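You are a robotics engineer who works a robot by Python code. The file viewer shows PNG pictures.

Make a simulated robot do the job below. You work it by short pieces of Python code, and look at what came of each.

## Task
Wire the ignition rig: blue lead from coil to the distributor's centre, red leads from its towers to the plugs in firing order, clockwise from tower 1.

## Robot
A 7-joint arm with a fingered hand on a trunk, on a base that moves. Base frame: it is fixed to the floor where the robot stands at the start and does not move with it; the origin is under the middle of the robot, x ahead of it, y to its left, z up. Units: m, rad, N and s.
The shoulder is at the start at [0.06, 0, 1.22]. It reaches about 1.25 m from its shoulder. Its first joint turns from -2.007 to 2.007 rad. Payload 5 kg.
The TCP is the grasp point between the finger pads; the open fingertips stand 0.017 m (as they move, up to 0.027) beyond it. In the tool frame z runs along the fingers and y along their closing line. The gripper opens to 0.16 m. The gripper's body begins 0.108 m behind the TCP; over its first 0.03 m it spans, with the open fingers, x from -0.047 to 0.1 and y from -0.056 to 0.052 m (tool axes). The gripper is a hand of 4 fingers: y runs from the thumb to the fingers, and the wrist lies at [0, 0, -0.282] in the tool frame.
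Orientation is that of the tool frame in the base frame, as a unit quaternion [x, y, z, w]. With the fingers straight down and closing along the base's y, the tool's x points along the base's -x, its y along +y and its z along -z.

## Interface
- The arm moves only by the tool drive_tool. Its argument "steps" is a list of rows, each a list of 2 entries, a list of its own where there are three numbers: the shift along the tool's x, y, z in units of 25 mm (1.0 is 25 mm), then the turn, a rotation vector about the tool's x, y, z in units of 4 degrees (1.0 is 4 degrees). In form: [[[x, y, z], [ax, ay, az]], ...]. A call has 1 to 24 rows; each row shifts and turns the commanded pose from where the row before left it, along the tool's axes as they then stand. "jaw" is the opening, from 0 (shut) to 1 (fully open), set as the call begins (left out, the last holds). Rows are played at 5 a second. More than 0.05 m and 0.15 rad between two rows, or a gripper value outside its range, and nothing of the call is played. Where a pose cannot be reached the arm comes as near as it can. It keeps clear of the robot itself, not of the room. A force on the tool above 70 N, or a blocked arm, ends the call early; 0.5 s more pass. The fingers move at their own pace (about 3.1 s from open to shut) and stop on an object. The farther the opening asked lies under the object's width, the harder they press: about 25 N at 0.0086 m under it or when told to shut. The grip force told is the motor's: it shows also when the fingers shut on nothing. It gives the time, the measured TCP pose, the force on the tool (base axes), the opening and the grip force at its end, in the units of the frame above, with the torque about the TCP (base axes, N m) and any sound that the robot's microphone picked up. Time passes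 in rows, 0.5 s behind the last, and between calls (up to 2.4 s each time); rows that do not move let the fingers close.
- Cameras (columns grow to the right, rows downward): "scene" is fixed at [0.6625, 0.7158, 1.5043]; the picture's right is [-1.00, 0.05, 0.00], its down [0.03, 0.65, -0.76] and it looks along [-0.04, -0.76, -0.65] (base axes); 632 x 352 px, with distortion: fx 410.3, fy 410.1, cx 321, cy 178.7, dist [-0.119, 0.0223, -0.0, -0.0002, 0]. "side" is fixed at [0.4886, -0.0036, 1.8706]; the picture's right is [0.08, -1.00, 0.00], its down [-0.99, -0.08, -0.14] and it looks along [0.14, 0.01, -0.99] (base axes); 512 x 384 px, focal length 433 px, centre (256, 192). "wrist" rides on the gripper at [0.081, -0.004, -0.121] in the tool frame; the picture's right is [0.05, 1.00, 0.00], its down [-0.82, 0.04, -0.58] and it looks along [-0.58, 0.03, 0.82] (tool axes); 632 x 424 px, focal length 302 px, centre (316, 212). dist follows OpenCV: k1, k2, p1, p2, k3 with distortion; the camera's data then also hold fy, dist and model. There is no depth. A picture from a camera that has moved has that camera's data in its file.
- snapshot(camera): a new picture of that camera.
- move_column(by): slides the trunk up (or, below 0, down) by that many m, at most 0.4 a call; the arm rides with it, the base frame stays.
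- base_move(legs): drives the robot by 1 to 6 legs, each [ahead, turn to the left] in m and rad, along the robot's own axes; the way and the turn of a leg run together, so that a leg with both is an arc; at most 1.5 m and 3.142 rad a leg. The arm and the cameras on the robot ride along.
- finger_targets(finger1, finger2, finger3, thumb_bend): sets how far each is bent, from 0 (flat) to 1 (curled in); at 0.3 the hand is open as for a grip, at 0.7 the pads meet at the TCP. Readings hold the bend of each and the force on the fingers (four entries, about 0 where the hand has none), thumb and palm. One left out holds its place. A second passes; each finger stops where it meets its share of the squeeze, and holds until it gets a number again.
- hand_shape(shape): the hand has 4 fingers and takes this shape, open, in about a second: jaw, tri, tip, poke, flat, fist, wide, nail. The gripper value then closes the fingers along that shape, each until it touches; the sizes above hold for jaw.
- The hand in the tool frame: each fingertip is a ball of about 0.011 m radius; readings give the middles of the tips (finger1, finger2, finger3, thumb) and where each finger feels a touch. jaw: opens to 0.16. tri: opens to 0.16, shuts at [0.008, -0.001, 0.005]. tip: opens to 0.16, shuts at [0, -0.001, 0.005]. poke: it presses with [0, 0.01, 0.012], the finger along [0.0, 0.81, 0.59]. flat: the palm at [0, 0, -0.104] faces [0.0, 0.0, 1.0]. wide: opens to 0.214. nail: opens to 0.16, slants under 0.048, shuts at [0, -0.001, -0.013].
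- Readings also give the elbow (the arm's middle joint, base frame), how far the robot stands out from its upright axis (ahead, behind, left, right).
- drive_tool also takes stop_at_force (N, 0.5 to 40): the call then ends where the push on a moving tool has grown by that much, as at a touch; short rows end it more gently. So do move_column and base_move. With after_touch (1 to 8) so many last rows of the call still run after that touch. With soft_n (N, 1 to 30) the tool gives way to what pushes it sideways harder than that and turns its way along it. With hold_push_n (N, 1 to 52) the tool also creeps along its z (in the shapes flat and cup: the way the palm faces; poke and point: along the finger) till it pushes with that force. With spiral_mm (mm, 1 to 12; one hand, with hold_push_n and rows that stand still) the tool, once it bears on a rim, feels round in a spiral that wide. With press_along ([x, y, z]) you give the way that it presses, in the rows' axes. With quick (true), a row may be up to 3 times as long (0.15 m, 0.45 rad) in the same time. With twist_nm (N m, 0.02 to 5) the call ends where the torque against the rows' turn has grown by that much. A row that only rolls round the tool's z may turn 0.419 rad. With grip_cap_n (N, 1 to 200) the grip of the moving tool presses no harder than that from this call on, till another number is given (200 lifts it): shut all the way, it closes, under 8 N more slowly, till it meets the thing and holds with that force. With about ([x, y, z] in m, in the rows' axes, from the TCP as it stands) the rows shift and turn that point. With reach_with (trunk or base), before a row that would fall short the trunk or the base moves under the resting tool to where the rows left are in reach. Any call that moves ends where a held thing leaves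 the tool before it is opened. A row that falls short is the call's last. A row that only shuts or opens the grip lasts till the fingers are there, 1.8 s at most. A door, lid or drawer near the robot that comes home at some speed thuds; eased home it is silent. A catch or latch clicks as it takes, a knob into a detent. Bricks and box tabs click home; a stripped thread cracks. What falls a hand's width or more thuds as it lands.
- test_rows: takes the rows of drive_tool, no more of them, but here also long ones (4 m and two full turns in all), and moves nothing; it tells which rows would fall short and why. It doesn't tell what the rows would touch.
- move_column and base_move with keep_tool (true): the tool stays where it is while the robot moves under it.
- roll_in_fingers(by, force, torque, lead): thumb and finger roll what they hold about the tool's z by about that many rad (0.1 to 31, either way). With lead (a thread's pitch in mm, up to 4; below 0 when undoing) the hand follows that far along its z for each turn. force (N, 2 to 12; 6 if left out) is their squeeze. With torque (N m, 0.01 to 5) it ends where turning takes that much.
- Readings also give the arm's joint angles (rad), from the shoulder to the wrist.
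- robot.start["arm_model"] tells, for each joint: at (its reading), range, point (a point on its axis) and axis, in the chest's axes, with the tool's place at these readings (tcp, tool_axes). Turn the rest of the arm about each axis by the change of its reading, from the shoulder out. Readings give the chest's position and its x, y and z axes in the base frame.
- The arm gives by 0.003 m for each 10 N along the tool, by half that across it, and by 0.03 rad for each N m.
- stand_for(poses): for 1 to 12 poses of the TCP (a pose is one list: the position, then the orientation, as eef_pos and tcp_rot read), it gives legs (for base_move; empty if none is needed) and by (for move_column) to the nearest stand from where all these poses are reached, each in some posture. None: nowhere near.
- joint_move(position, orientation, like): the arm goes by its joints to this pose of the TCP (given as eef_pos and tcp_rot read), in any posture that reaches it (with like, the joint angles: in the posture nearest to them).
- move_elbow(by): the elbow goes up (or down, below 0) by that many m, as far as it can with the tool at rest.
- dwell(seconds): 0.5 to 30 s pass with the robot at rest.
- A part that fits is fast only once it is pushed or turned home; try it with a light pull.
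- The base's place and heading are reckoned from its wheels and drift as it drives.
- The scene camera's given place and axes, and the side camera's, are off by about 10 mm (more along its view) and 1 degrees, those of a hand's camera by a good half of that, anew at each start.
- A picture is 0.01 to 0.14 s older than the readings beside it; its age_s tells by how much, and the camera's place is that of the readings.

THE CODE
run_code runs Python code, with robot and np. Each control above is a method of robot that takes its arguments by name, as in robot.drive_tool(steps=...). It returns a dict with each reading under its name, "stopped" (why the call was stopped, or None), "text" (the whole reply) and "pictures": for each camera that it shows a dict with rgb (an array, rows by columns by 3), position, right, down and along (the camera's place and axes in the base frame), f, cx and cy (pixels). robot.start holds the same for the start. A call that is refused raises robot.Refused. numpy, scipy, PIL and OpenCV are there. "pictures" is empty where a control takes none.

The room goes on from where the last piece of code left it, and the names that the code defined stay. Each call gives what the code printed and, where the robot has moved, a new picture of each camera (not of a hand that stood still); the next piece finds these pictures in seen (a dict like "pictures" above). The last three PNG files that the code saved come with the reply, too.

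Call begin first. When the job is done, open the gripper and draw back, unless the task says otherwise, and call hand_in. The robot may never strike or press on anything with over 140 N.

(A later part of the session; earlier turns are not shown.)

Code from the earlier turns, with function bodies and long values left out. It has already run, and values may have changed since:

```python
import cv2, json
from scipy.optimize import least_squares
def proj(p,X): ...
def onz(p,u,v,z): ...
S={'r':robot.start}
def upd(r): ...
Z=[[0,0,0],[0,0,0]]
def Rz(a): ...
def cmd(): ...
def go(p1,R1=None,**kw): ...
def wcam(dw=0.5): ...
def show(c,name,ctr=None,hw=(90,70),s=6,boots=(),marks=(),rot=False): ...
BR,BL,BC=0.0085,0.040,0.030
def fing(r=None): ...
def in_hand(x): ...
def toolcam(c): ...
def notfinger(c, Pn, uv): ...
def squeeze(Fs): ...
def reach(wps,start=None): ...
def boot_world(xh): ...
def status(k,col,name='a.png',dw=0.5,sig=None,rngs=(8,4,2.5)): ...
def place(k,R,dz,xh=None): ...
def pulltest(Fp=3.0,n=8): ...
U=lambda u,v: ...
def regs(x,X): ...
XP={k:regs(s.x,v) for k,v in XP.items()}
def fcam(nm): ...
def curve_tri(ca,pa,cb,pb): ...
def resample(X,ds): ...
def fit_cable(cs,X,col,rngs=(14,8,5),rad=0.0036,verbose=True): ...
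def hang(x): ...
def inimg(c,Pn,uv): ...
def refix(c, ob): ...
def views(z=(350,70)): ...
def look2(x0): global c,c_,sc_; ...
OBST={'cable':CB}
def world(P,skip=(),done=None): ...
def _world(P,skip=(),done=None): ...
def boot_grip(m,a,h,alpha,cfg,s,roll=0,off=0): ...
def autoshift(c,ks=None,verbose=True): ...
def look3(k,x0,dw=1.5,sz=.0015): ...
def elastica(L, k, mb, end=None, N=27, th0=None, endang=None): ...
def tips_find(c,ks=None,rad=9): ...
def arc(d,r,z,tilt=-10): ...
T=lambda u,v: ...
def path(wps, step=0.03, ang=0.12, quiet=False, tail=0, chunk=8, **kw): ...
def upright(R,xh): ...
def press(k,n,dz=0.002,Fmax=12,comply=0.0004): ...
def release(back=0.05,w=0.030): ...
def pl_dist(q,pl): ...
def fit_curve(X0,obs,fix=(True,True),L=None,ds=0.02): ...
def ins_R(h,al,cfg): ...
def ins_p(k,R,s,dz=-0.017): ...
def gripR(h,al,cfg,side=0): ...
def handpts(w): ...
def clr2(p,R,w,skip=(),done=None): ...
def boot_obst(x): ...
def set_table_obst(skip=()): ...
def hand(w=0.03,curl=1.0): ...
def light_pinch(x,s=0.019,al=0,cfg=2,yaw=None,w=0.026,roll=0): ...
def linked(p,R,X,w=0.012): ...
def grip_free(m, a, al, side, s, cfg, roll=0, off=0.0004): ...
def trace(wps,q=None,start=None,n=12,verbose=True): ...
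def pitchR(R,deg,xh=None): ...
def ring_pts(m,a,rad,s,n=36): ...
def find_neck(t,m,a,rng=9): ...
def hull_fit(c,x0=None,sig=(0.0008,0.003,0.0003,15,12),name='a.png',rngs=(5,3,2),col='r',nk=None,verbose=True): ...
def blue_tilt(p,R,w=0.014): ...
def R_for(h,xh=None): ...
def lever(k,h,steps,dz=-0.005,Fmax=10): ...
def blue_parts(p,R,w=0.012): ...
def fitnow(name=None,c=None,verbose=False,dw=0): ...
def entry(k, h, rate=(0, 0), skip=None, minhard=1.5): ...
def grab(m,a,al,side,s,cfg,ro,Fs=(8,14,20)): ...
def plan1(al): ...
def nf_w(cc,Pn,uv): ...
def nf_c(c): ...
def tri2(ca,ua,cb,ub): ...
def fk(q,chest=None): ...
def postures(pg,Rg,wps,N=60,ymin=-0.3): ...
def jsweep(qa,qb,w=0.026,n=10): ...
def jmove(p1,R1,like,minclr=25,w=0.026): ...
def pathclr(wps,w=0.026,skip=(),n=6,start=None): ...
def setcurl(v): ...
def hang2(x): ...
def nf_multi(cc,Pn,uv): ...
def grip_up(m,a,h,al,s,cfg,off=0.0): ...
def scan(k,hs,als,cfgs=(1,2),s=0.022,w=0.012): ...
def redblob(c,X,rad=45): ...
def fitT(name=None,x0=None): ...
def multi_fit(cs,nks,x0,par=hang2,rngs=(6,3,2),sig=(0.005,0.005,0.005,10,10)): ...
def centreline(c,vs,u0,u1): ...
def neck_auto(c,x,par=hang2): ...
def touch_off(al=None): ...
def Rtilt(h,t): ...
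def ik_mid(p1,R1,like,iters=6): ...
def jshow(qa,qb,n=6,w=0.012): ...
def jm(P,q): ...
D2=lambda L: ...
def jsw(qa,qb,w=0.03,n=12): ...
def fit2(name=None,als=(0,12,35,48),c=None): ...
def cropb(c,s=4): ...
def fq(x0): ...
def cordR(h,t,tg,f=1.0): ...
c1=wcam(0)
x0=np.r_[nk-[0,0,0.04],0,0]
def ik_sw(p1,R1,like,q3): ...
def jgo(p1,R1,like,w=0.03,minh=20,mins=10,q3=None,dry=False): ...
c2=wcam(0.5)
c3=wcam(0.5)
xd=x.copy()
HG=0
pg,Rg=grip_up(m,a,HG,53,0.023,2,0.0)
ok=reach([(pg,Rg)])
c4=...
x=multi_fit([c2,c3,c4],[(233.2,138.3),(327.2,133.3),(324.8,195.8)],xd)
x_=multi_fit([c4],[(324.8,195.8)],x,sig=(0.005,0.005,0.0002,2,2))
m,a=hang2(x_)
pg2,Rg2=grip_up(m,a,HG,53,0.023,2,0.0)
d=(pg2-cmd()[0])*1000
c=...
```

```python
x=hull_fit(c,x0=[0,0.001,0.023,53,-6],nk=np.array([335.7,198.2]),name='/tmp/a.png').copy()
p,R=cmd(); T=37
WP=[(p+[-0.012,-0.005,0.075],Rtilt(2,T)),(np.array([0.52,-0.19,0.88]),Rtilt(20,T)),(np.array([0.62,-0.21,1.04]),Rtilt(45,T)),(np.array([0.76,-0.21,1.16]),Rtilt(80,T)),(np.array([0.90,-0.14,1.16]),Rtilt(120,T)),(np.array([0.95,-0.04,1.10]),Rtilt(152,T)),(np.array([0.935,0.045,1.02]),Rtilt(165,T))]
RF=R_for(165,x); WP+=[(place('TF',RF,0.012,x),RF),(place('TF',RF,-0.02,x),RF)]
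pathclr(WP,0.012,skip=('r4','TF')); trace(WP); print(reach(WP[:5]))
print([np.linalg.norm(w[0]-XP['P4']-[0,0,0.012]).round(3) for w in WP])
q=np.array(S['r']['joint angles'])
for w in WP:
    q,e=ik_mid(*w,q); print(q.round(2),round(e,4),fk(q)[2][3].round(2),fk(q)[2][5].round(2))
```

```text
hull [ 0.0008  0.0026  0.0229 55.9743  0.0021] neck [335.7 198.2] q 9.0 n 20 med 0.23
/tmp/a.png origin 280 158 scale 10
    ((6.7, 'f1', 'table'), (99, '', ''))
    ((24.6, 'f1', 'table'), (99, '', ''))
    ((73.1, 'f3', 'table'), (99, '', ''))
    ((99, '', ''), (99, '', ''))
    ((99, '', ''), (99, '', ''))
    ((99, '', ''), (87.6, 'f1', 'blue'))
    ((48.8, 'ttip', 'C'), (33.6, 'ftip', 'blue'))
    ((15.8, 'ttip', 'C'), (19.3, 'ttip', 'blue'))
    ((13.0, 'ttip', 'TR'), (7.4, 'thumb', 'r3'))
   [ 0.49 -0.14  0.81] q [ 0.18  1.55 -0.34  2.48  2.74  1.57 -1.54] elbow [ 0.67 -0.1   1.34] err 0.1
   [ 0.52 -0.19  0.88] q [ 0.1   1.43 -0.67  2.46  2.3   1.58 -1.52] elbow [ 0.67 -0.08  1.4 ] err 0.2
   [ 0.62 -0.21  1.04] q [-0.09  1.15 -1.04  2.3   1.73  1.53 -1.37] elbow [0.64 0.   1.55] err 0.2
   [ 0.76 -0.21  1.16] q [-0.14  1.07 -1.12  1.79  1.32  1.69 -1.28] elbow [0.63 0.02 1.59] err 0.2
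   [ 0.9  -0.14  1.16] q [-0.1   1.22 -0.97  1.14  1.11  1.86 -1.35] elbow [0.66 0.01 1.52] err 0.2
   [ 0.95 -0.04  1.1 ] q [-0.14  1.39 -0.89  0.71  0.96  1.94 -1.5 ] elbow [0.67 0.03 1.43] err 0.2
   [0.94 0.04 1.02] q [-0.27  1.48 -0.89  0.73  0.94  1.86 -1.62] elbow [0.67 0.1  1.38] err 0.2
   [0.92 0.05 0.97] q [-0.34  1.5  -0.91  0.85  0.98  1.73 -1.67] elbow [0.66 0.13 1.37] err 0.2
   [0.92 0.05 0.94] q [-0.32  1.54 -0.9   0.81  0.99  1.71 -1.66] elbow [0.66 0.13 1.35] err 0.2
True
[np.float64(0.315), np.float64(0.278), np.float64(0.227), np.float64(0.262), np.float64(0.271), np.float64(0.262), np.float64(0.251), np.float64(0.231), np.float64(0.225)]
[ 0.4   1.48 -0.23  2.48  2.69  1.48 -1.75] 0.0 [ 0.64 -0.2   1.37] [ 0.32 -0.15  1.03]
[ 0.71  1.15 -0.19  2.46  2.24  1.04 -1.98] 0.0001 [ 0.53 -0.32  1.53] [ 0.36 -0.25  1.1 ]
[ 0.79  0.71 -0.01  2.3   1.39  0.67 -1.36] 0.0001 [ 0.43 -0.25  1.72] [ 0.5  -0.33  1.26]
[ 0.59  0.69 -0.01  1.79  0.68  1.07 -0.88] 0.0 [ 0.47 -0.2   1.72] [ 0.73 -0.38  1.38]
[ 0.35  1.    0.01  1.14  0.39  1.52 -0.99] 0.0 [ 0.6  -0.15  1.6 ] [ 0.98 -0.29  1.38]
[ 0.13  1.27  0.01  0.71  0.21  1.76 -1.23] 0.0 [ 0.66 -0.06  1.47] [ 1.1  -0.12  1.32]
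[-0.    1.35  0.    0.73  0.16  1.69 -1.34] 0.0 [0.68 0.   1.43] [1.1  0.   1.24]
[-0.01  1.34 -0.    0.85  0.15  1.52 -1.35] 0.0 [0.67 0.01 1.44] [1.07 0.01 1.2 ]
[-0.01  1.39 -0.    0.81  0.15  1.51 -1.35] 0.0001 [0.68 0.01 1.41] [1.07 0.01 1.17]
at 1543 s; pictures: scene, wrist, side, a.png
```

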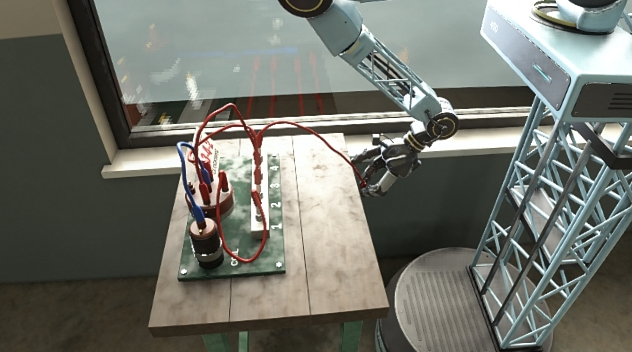

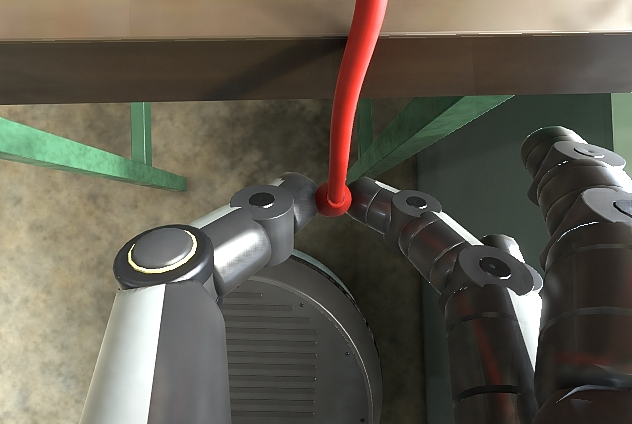

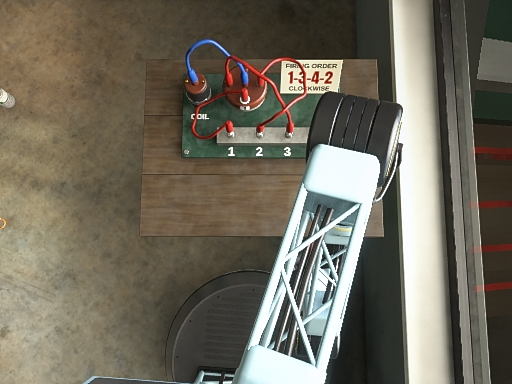

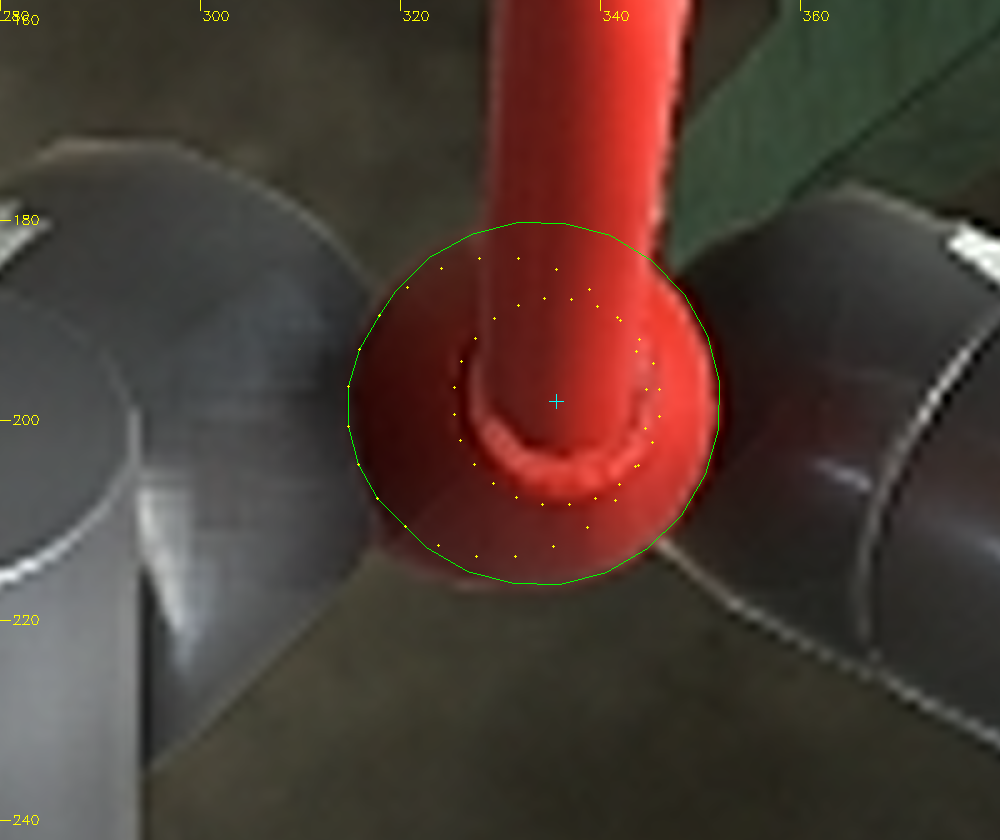

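```python
S['xh']=np.array([0.0003,0.0018,0.023,53,-3]); del OBST['r4']
wps=[(p+[-0.014,-0.002,0.015],R),(p+[-0.018,-0.01,0.08],R)]+WP[1:3]
pathclr(wps,0.012); ok=reach(wps)
if ok:
    r=path(wps,step=0.02,ang=0.08); fing(); print(touch_off(),r['stands out'])
    c=wcam(0); t=toolcam(c); show(t,'/tmp/a.png',ctr=(331,200),hw=(36,32),s=14,boots=[in_hand(S['xh'])])
    cs=fcam('scene'); show(cs,'/tmp/b.png',ctr=(290,100),hw=(70,65),s=7,boots=[boot_world(S['xh'])])
```

```text
((11.3, 'f1', 'table'), (99, '', ''))
    ((19.8, 'f1', 'table'), (99, '', ''))
    ((32.3, 'f1', 'table'), (99, '', ''))
    ((73.1, 'f3', 'table'), (99, '', ''))
pos [0.6184, -0.2092, 1.0403] q [0.876, 0.364, 0.293, -0.119] F [-0.2, -0.9, 0.0] T [-0.01, -0.04, 0.0] open 0.0128 ff 19.5 stop None t 1548.5
  err mm [-1.6  0.8  0.3] deg [-0.28 -0.11  0.04] q [-0.024, 1.049, -0.949, 2.313, 1.689, 1.414, -1.393] elbow [0.6235, -0.0252, 1.5933]
  tips [0.0007, 0.0174, 0.0059] [0.0, -0.0163, 0.003] ff [0.0, 17.8, 0.1, 0.0, 17.8, 0.0] touch [None, [0.0015, 0.0105, 0.0062], None, [-0.0008, -0.0074, 0.0032]] mF None open 0.0128 grip 19.5
0.3 [0.604, 0.31, 0.35, 0.396]
/tmp/a.png origin 295 168 scale 14
/tmp/b.png origin 220 35 scale 7
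at 1549 s; pictures: scene, wrist, side, a.png, b.png
```

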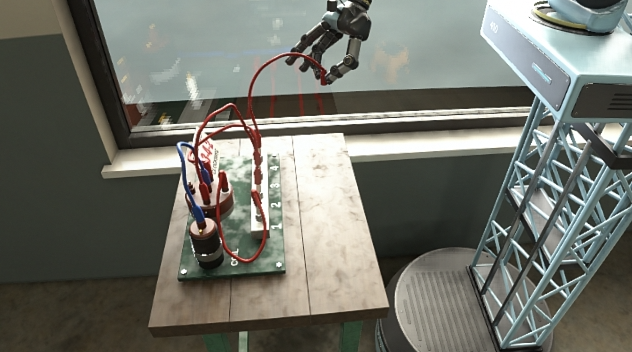

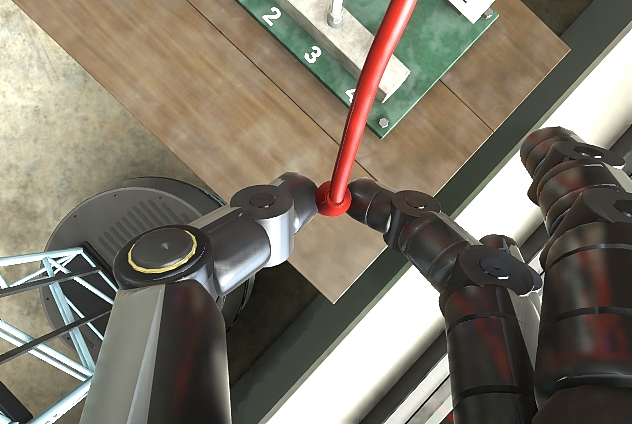

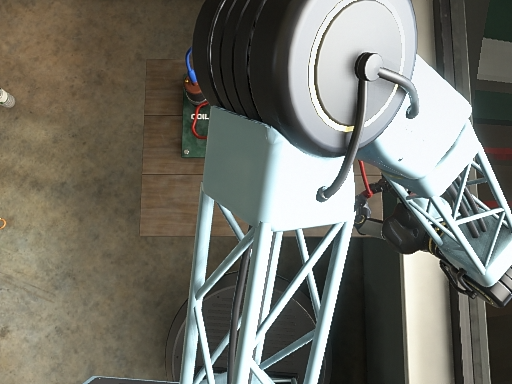

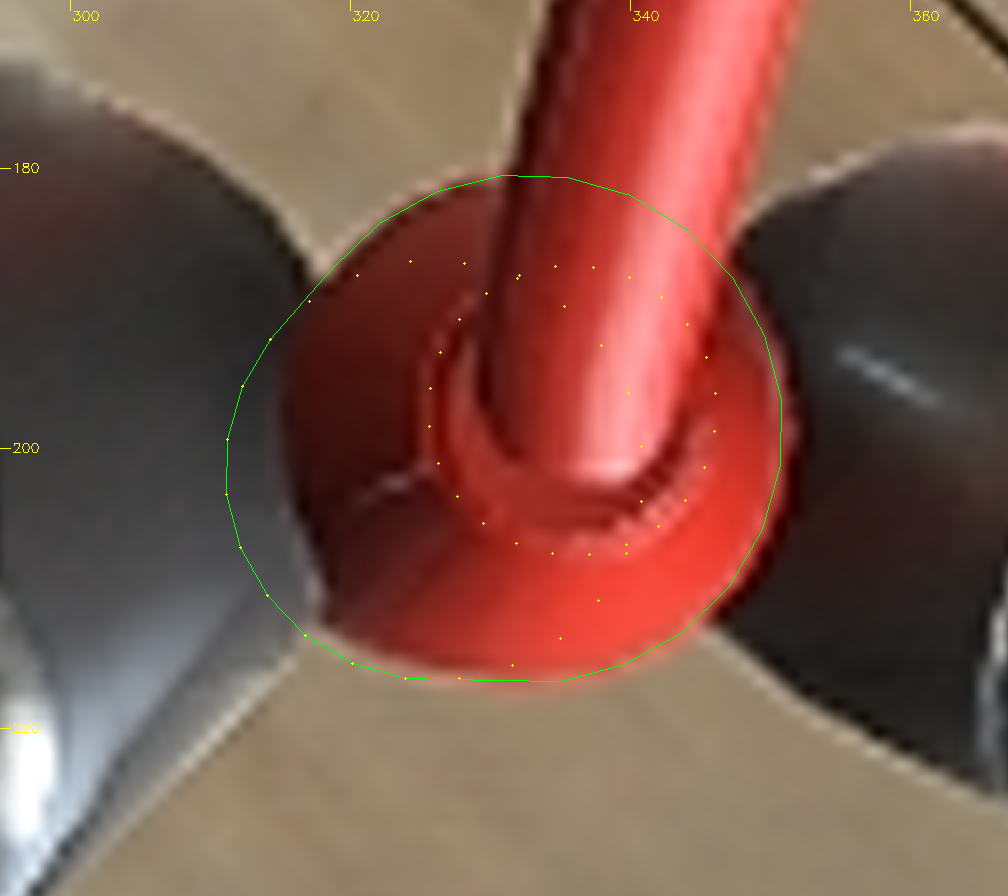

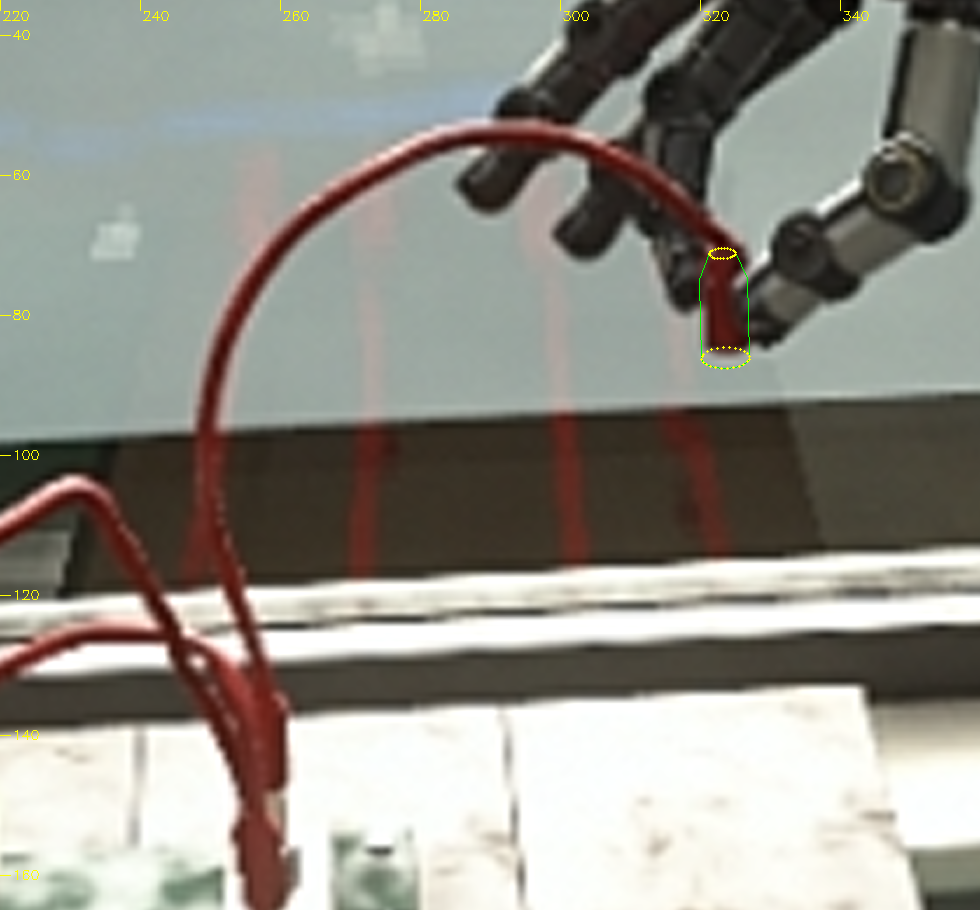

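```python
r=upd(robot.move_elbow(by=0.09)); print(r['joint angles'],r['elbow'],r['stands out'])
wps=[(np.array([0.68,-0.22,1.15]),Rtilt(62,T)),(np.array([0.78,-0.215,1.205]),Rtilt(85,T)),(np.array([0.90,-0.16,1.185]),Rtilt(118,T))]
print([np.linalg.norm(w[0]-XP['P4']-[0,0,0.012]).round(3) for w in wps]); q,e=trace(wps); ok=reach(wps)
if ok:
    r=path(wps,step=0.02,ang=0.08); fing(); print(touch_off(),r['stands out'])
    c=wcam(0); t=toolcam(c); show(t,'/tmp/a.png',ctr=(331,200),hw=(36,32),s=14,boots=[in_hand(S['xh'])])
```

```text
[0.262, 0.82, -0.604, 2.313, 1.574, 1.07, -1.415] [0.5513, -0.126, 1.6782] [0.603, 0.31, 0.35, 0.397]
[np.float64(0.277), np.float64(0.305), np.float64(0.296)]
   [ 0.68 -0.22  1.15] q [ 0.17  0.69 -0.68  2.08  1.17  1.19 -1.16] elbow [ 0.51 -0.08  1.73] err 0.0
   [ 0.78 -0.22  1.2 ] q [ 0.14  0.77 -0.63  1.69  0.94  1.42 -1.08] elbow [ 0.54 -0.08  1.7 ] err 0.2
   [ 0.9  -0.16  1.18] q [ 0.12  1.04 -0.5   1.12  0.75  1.69 -1.17] elbow [ 0.62 -0.07  1.59] err 0.2
pos [0.9003, -0.1593, 1.1841] q [0.486, 0.814, 0.163, -0.274] F [0.3, 0.2, 0.4] T [0.01, 0.02, -0.04] open 0.0123 ff 19.9 stop None t 1555.9
  err mm [ 0.3  0.7 -0.9] deg [0.13 0.13 0.34] q [0.119, 1.033, -0.501, 1.119, 0.749, 1.693, -1.169] elbow [0.6225, -0.0735, 1.5849]
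  tips [0.0007, 0.0174, 0.0059] [-0.0002, -0.0179, 0.0026] ff [0.0, 18.0, 0.0, 0.0, 17.8, 0.0] touch [None, [0.0001, 0.0091, 0.006], None, [-0.0012, -0.0078, 0.003]] mF None open 0.0123 grip 19.9
-0.9 [0.925, 0.31, 0.35, 0.377]
/tmp/a.png origin 295 168 scale 14
at 1556 s; pictures: scene, wrist, side, a.png
```

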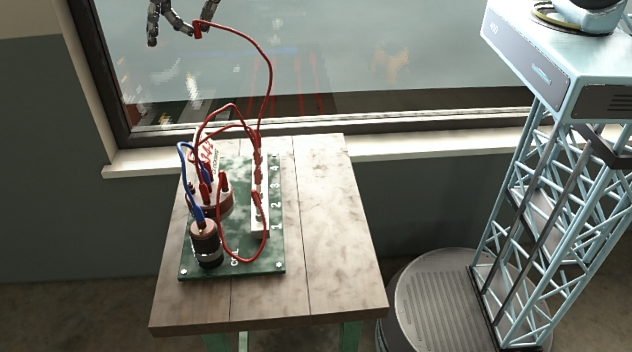

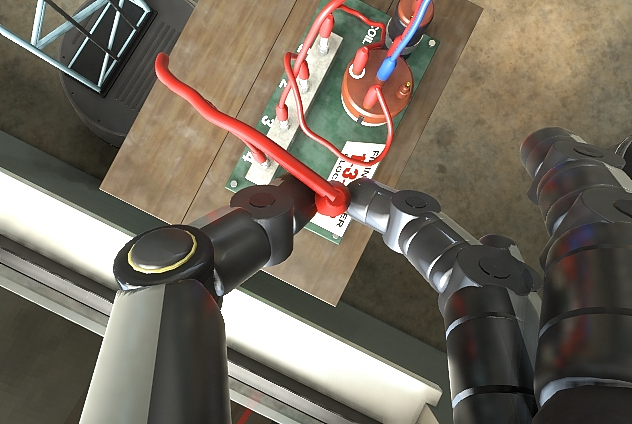

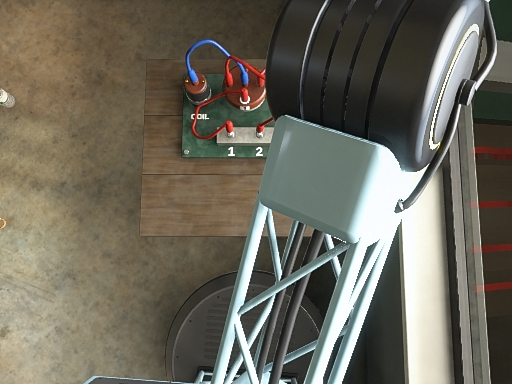

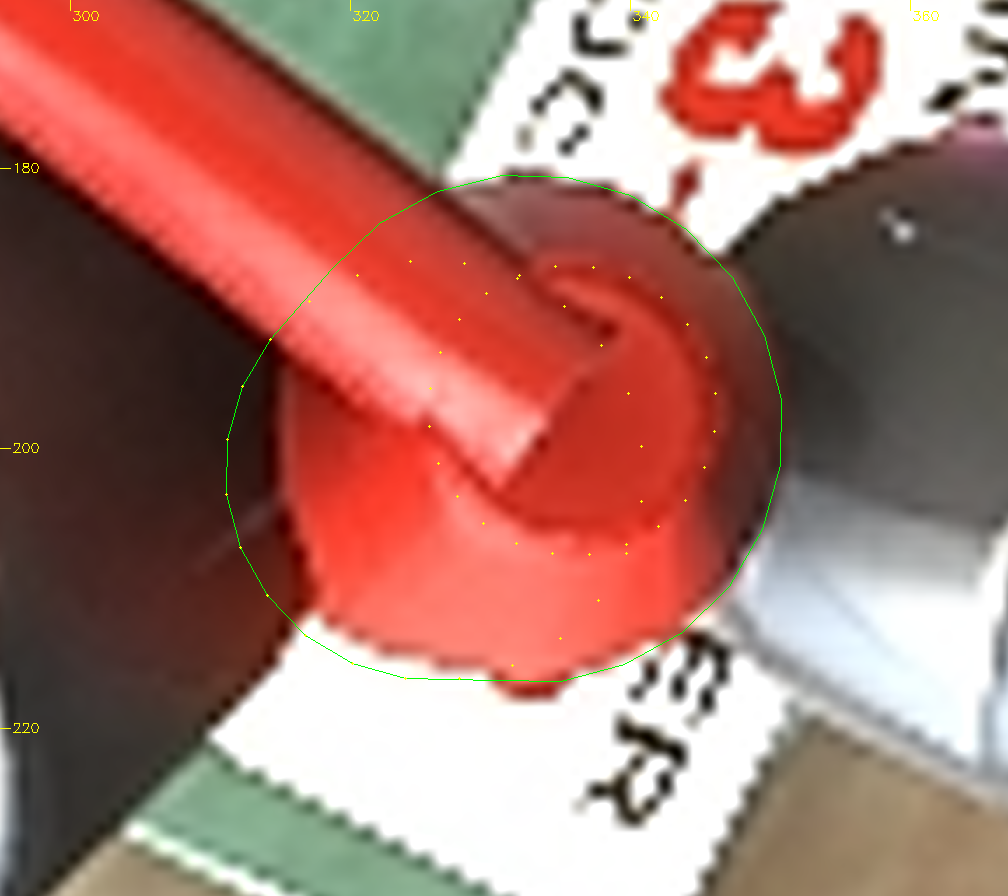

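```python
r=upd(robot.move_elbow(by=0.03)); print(r['joint angles'],r['elbow'],r['stands out'])
wps=[(np.array([0.945,-0.05,1.125]),Rtilt(148,T)),(np.array([0.945,0.04,1.025]),Rtilt(165,T))]
pathclr(wps,0.012); q,e=trace(wps); ok=reach(wps)
if ok:
    r=path(wps,step=0.02,ang=0.08); fing(); print(touch_off(),r['stands out'])
    ca=wcam(0.5); t=toolcam(ca); show(t,'/tmp/a.png',ctr=(331,200),hw=(36,32),s=14,boots=[in_hand(S['xh'])])
    show(ca,'/tmp/c.png',ctr=proj(ca,XP['TF'])+[0,-10],hw=(50,45),s=9,marks=[XP['TF']])
    cs=fcam('scene'); show(cs,'/tmp/b.png',ctr=(200,150),hw=(65,60),s=8,boots=[boot_world(S['xh'])],marks=[XP['TF']])
```

```text
[0.236, 0.993, -0.258, 1.122, 0.585, 1.618, -1.08] [0.6052, -0.1125, 1.6018] [0.924, 0.31, 0.35, 0.377]
    ((99, '', ''), (99, '', ''))
    ((59.4, 'ttip', 'TR'), (38.7, 'f1', 'blue'))
   [ 0.94 -0.05  1.12] q [ 0.08  1.21 -0.19  0.79  0.4   1.77 -1.27] elbow [ 0.66 -0.05  1.5 ] err 0.2
   [0.94 0.04 1.02] q [-0.05  1.38 -0.17  0.67  0.31  1.74 -1.4 ] elbow [0.68 0.02 1.42] err 0.2
pos [0.9432, 0.0396, 1.0254] q [0.125, 0.941, 0.041, -0.312] F [-0.9, 0.6, 0.1] T [-0.01, 0.0, -0.01] open 0.0123 ff 20.4 stop None t 1561.5
  err mm [-1.8 -0.4  0.4] deg [-0.13 -0.3  -0.12] q [-0.042, 1.368, -0.14, 0.681, 0.279, 1.728, -1.386] elbow [0.6753, 0.0135, 1.4233]
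  tips [0.0007, 0.0174, 0.0059] [-0.0002, -0.0157, 0.0028] ff [0.0, 17.9, 0.1, 0.0, 17.7, 0.0] touch [None, [0.0001, 0.0086, 0.0053], None, [-0.0012, -0.0074, 0.0028]] mF None open 0.0123 grip 20.4
-1.5 [1.045, 0.31, 0.35, 0.35]
/tmp/a.png origin 295 168 scale 14
/tmp/c.png origin 282 118 scale 9
/tmp/b.png origin 135 90 scale 8
at 1562 s; pictures: scene, wrist, side, a.png, c.png, b.png
```

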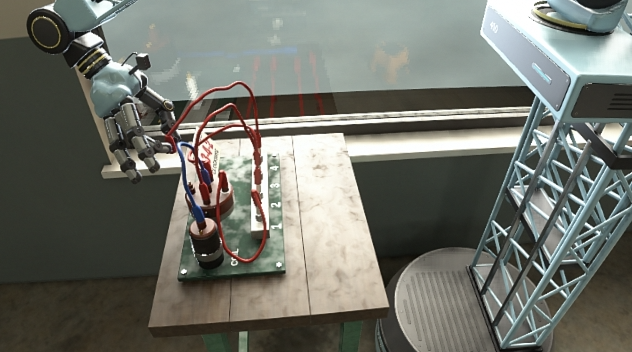

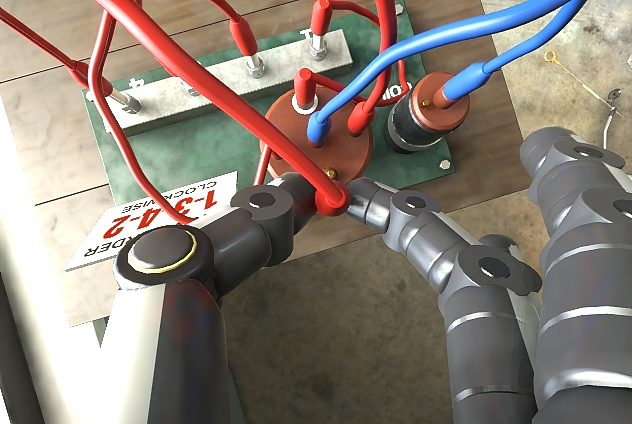

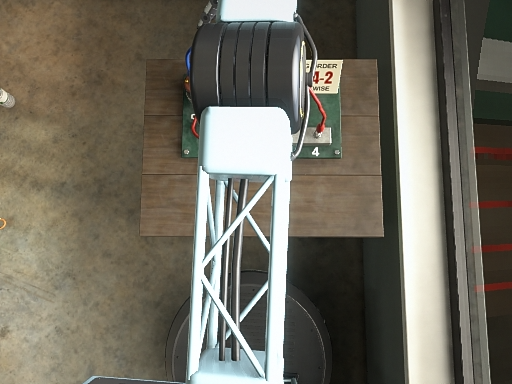

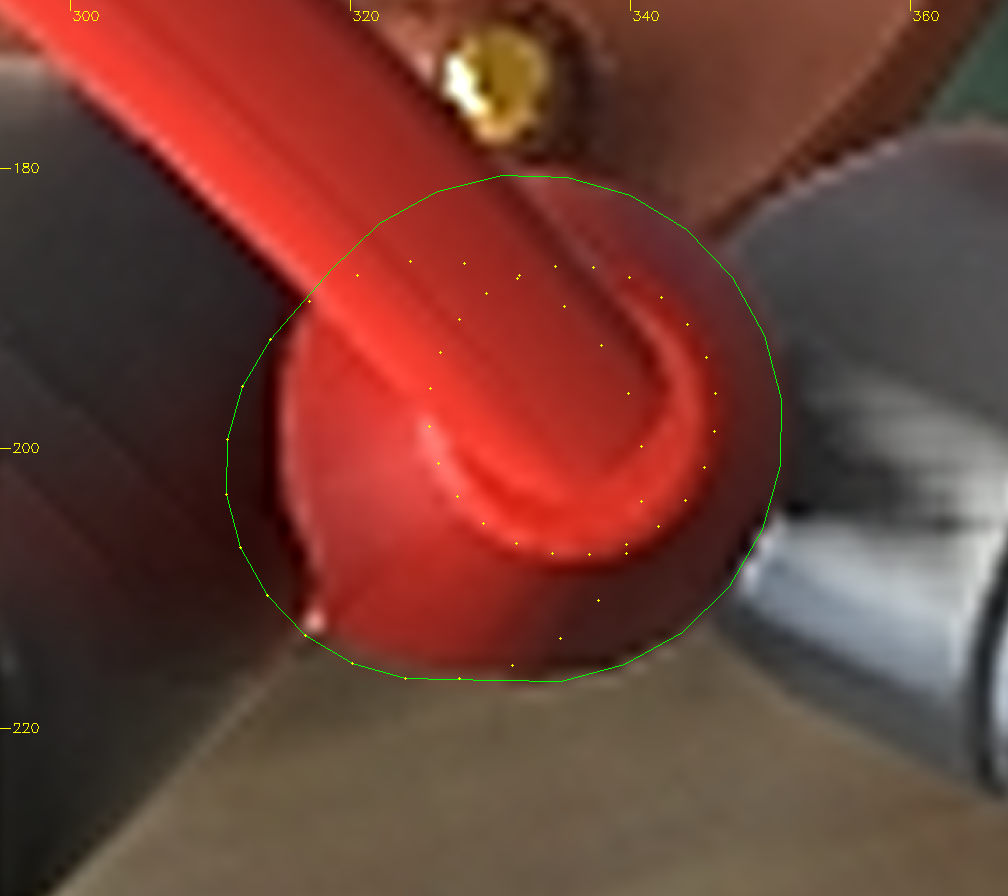

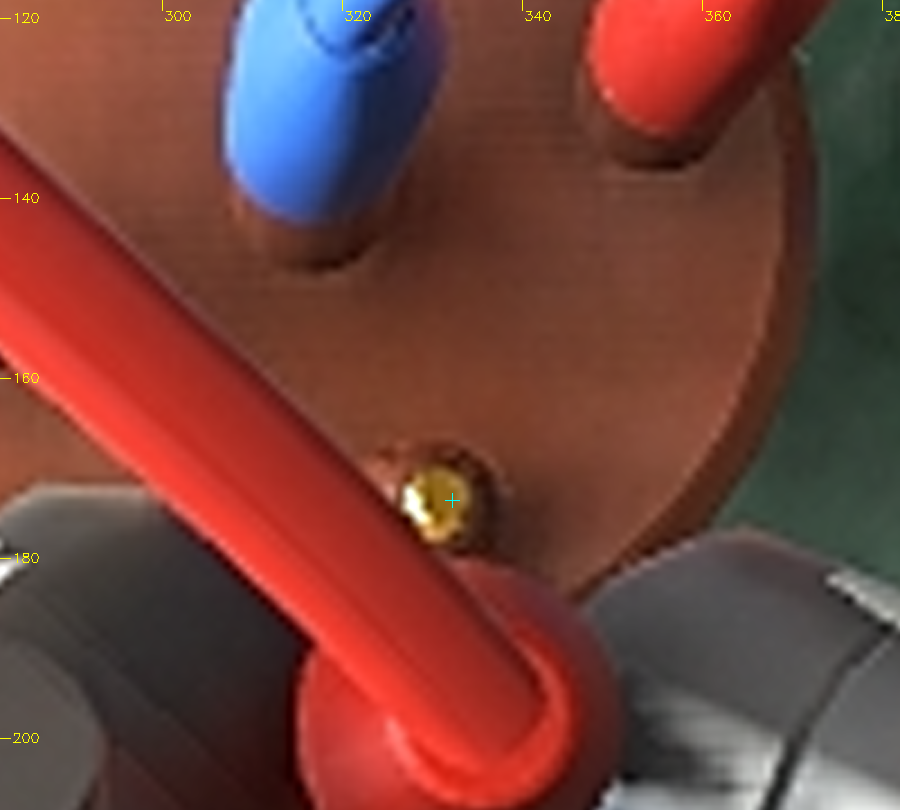

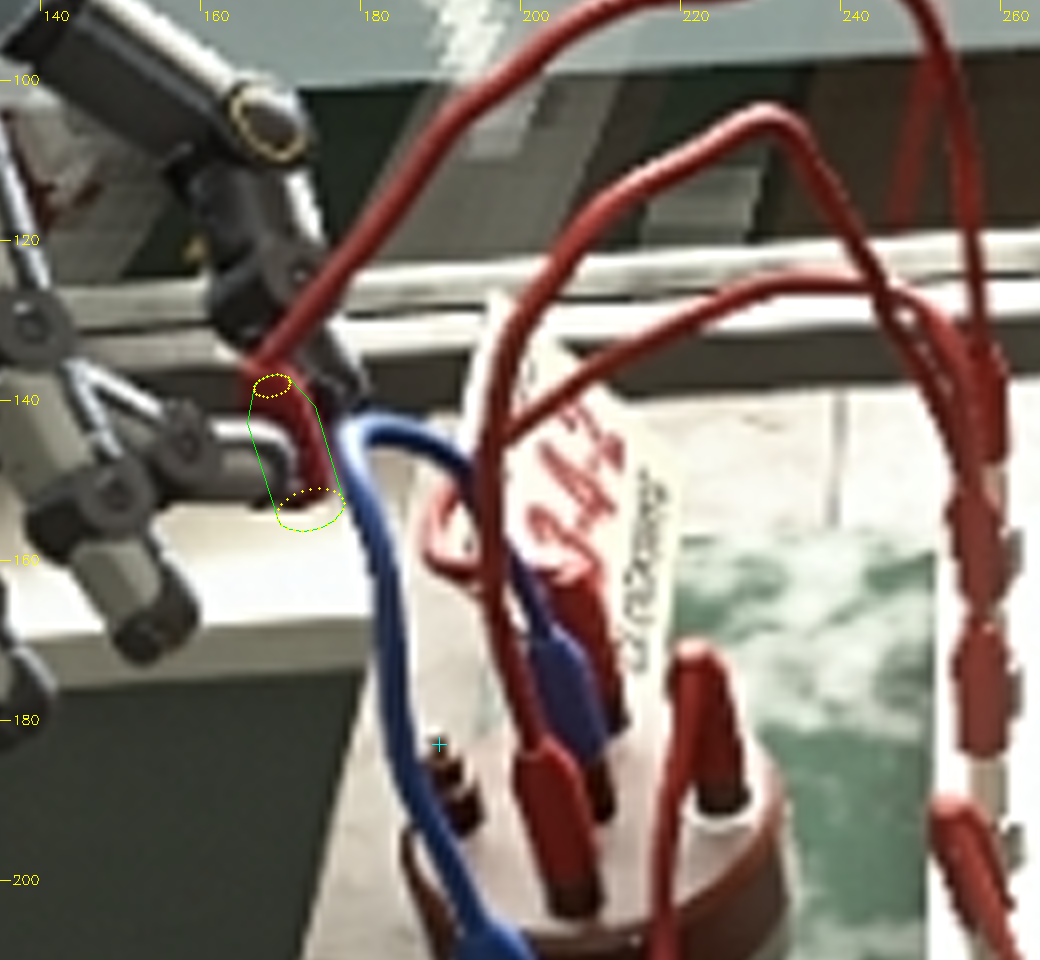

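```python
TF0=XP['TF'].copy(); Xa=onz(ca,330.4,173.5,TF0[2]); print(Xa,TF0)
x=hull_fit(ca,x0=[0,0.0018,0.023,54,-2],nk=np.array([335.3,198.0]),name='/tmp/a.png',sig=(0.0008,0.001,0.0003,6,5)).copy()
RF=R_for(165,x); XP['TF']=Xa
p1=place('TF',RF,0.02,x)+Rz(165)@np.array([-0.022,0,0]); pathclr([(p1,RF),(place('TF',RF,0.01,x),RF),(place('TF',RF,-0.02,x),RF)],0.012,skip=('TF',))
r=go(p1,RF,step=0.01,stop_at_force=4); fing(); cb=wcam(0.5)
show(cb,'/tmp/c.png',ctr=(328,185),hw=(45,45),s=11,marks=[XP['TF']],boots=[boot_world(x)])
cs=fcam('scene'); show(cs,'/tmp/b.png',ctr=(185,170),hw=(32,30),s=15,boots=[boot_world(x)],marks=[XP['TF']])
```

```text
[0.918  0.0539 0.93  ] [0.9184 0.0553 0.93  ]
hull [  0.0008  -0.0009   0.023   55.7311 -11.486 ] neck [335.3 198. ] q 9.0 n 12 med 0.34
/tmp/a.png origin 280 158 scale 10
    ((35.7, 'ttip', 'TR'), (34.6, 'ttip', 'r3'))
    ((13.6, 'ttip', 'C'), (18.9, 'ttip', 'r3'))
    ((13.6, 'ttip', 'C'), (2.0, 'thumb', 'r3'))
pos [0.9423, 0.048, 0.9779] q [0.095, 0.946, 0.134, -0.279] F [-0.1, 1.4, 0.2] T [-0.02, 0.01, 0.03] open 0.0123 ff 20.2 stop None t 1564.9
  err mm [-0.5  0.7  0.6] deg [ 0.11  0.1  -0.04] q [0.007, 1.354, -0.089, 0.803, 0.37, 1.566, -1.536] elbow [0.6784, -0.0081, 1.4258]
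  tips [0.0007, 0.0174, 0.0059] [-0.0002, -0.0157, 0.0028] ff [0.0, 17.8, 0.0, 0.0, 17.7, 0.0] touch [None, [-0.0004, 0.0091, 0.0066], None, [-0.0019, -0.0075, 0.0029]] mF None open 0.0123 grip 20.2
/tmp/c.png origin 283 140 scale 11
/tmp/b.png origin 153 140 scale 15
at 1565 s; pictures: scene, wrist, side, a.png, c.png, b.png
```

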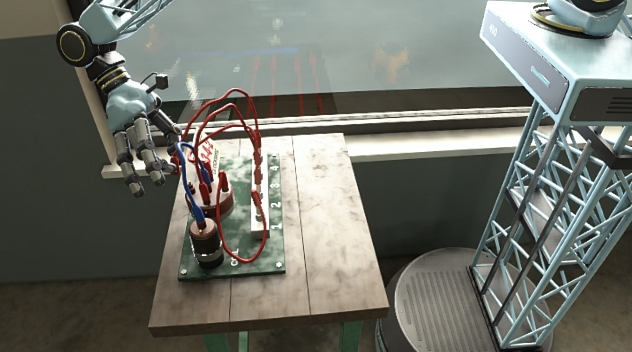

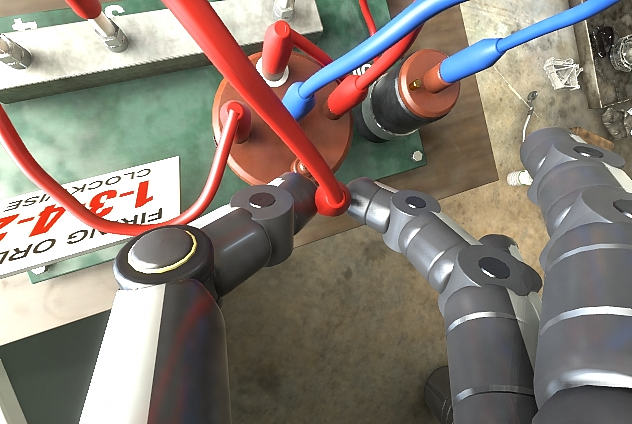

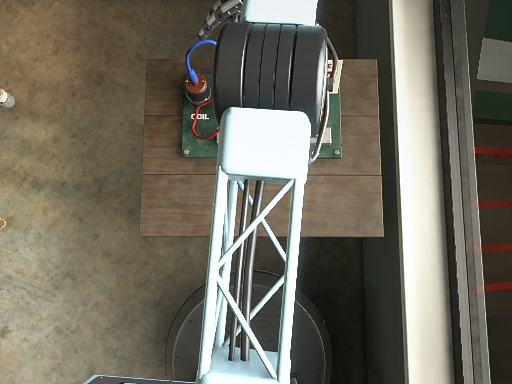

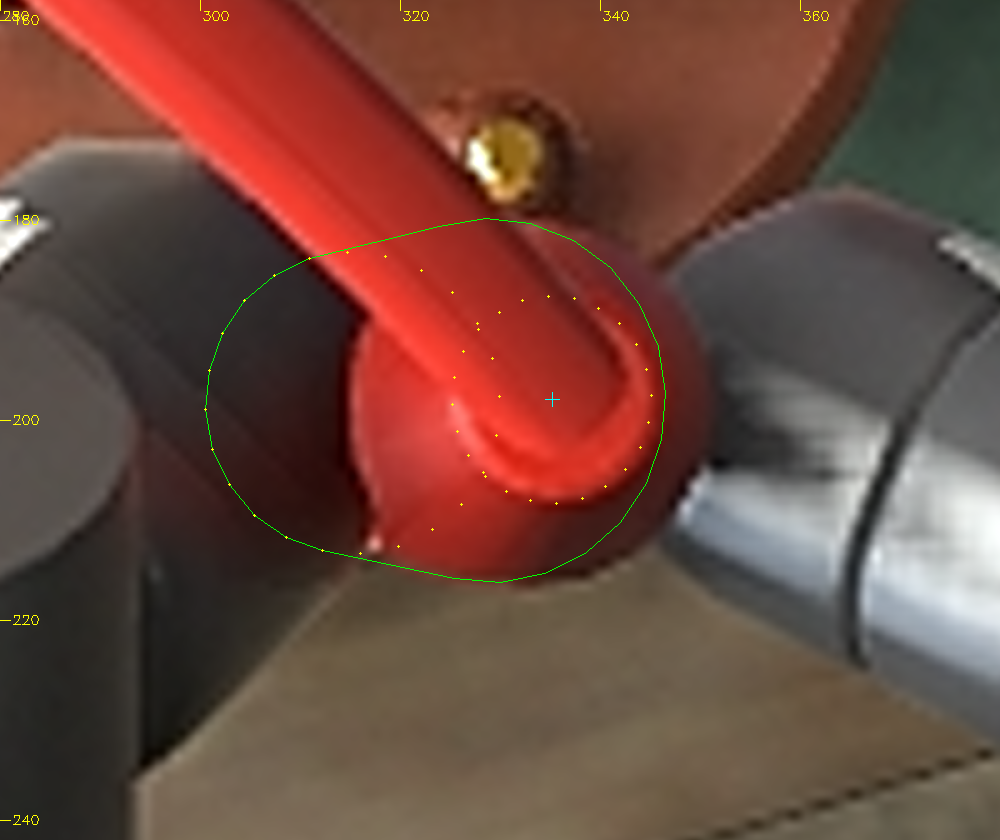

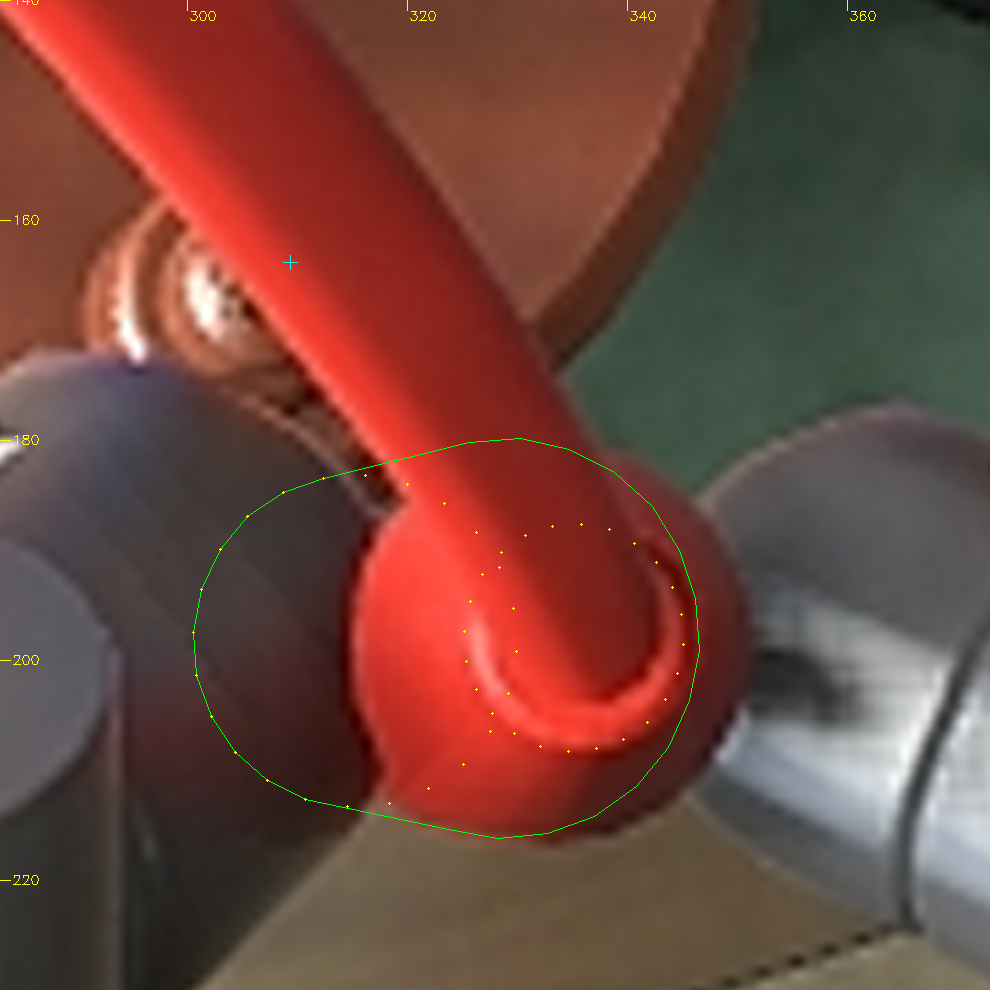

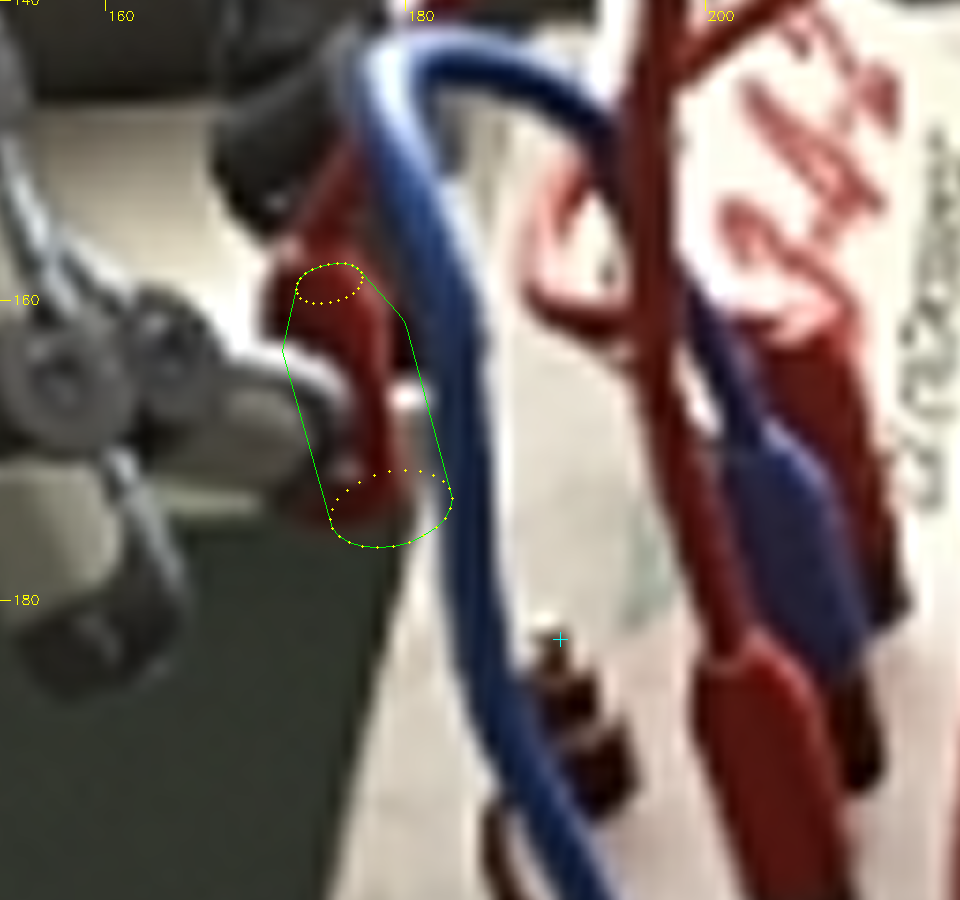

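```python
t=toolcam(cb)
E=np.array([(351.2,198),(349.5,206),(345,212),(339,215.5),(332,216.4),(325,215.2),(319,212.8),(347,186.5),(341,182.3)])
def hres(x):
    m_,a_=in_hand(x); P=np.concatenate([ring_pts(m_,a_,BR,s_,72) for s_ in (0,0.015,BC)]); H=cv2.convexHull(proj(t,P).astype(np.float32))
    d=[cv2.pointPolygonTest(H,(float(u),float(v)),True) for u,v in E]
    return np.r_[np.array(d)/0.5,(proj(t,m_-a_*BL).ravel()-[335.7,198.2])/0.3,(x-[0,0.002,0.023,54,-2])/[0.001,0.0015,0.0003,6,5]]
s_=least_squares(hres,np.array([0.0005,0.0022,0.023,54.5,-1.5]),x_scale=[0.001,0.001,0.001,3,3],diff_step=0.02); x=s_.x; S['xh']=x.copy(); print(x,s_.fun.round(1))
RF=R_for(165,x); p1=place('TF',RF,0.016,x)+Rz(165)@np.array([-0.016,0.010,0])
pathclr([(p1,RF),(place('TF',RF,0.01,x),RF),(place('TF',RF,-0.02,x),RF)],0.012,skip=('TF',))
r=go(p1,RF,step=0.008,ang=0.05,stop_at_force=4); fing(); cb=wcam(0.5)
show(cb,'/tmp/c.png',ctr=(333,185),hw=(45,45),s=11,marks=[XP['TF']],boots=[boot_world(x)])
cs=fcam('scene'); show(cs,'/tmp/b.png',ctr=(185,170),hw=(32,30),s=15,boots=[boot_world(x)],marks=[XP['TF']])
```

```text
[ 0.0006  0.0019  0.023  54.9652 -2.3811] [-0.3 -0.   0.2  0.4  0.6 -0.3 -0.4 -0.7  0.1  0.2 -0.5  0.6 -0.  -0.   0.2 -0.1]
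    ((22.8, 'ttip', 'TR'), (21.5, 'ttip', 'r3'))
    ((15.1, 'ttip', 'C'), (18.0, 'ttip', 'r3'))
    ((12.2, 'ttip', 'TR'), (5.4, 'thumb', 'r3'))
pos [0.9327, 0.0382, 0.9748] q [0.117, 0.946, 0.059, -0.297] F [-0.7, 2.4, -0.2] T [-0.03, -0.03, 0.0] open 0.0123 ff 19.8 stop None t 1566.7
  err mm [-0.9  1.   1.8] deg [0.07 0.13 0.14] q [-0.042, 1.37, -0.148, 0.777, 0.307, 1.606, -1.445] elbow [0.6775, 0.0134, 1.4149]
  tips [0.0007, 0.0174, 0.0059] [-0.0002, -0.0157, 0.0028] ff [0.0, 17.9, 0.0, 0.0, 17.7, 0.0] touch [None, [0.0008, 0.0094, 0.0052], None, [-0.001, -0.0066, 0.0034]] mF None open 0.0123 grip 19.8
/tmp/c.png origin 288 140 scale 11
/tmp/b.png origin 153 140 scale 15
at 1567 s; pictures: scene, wrist, side, c.png, b.png
```

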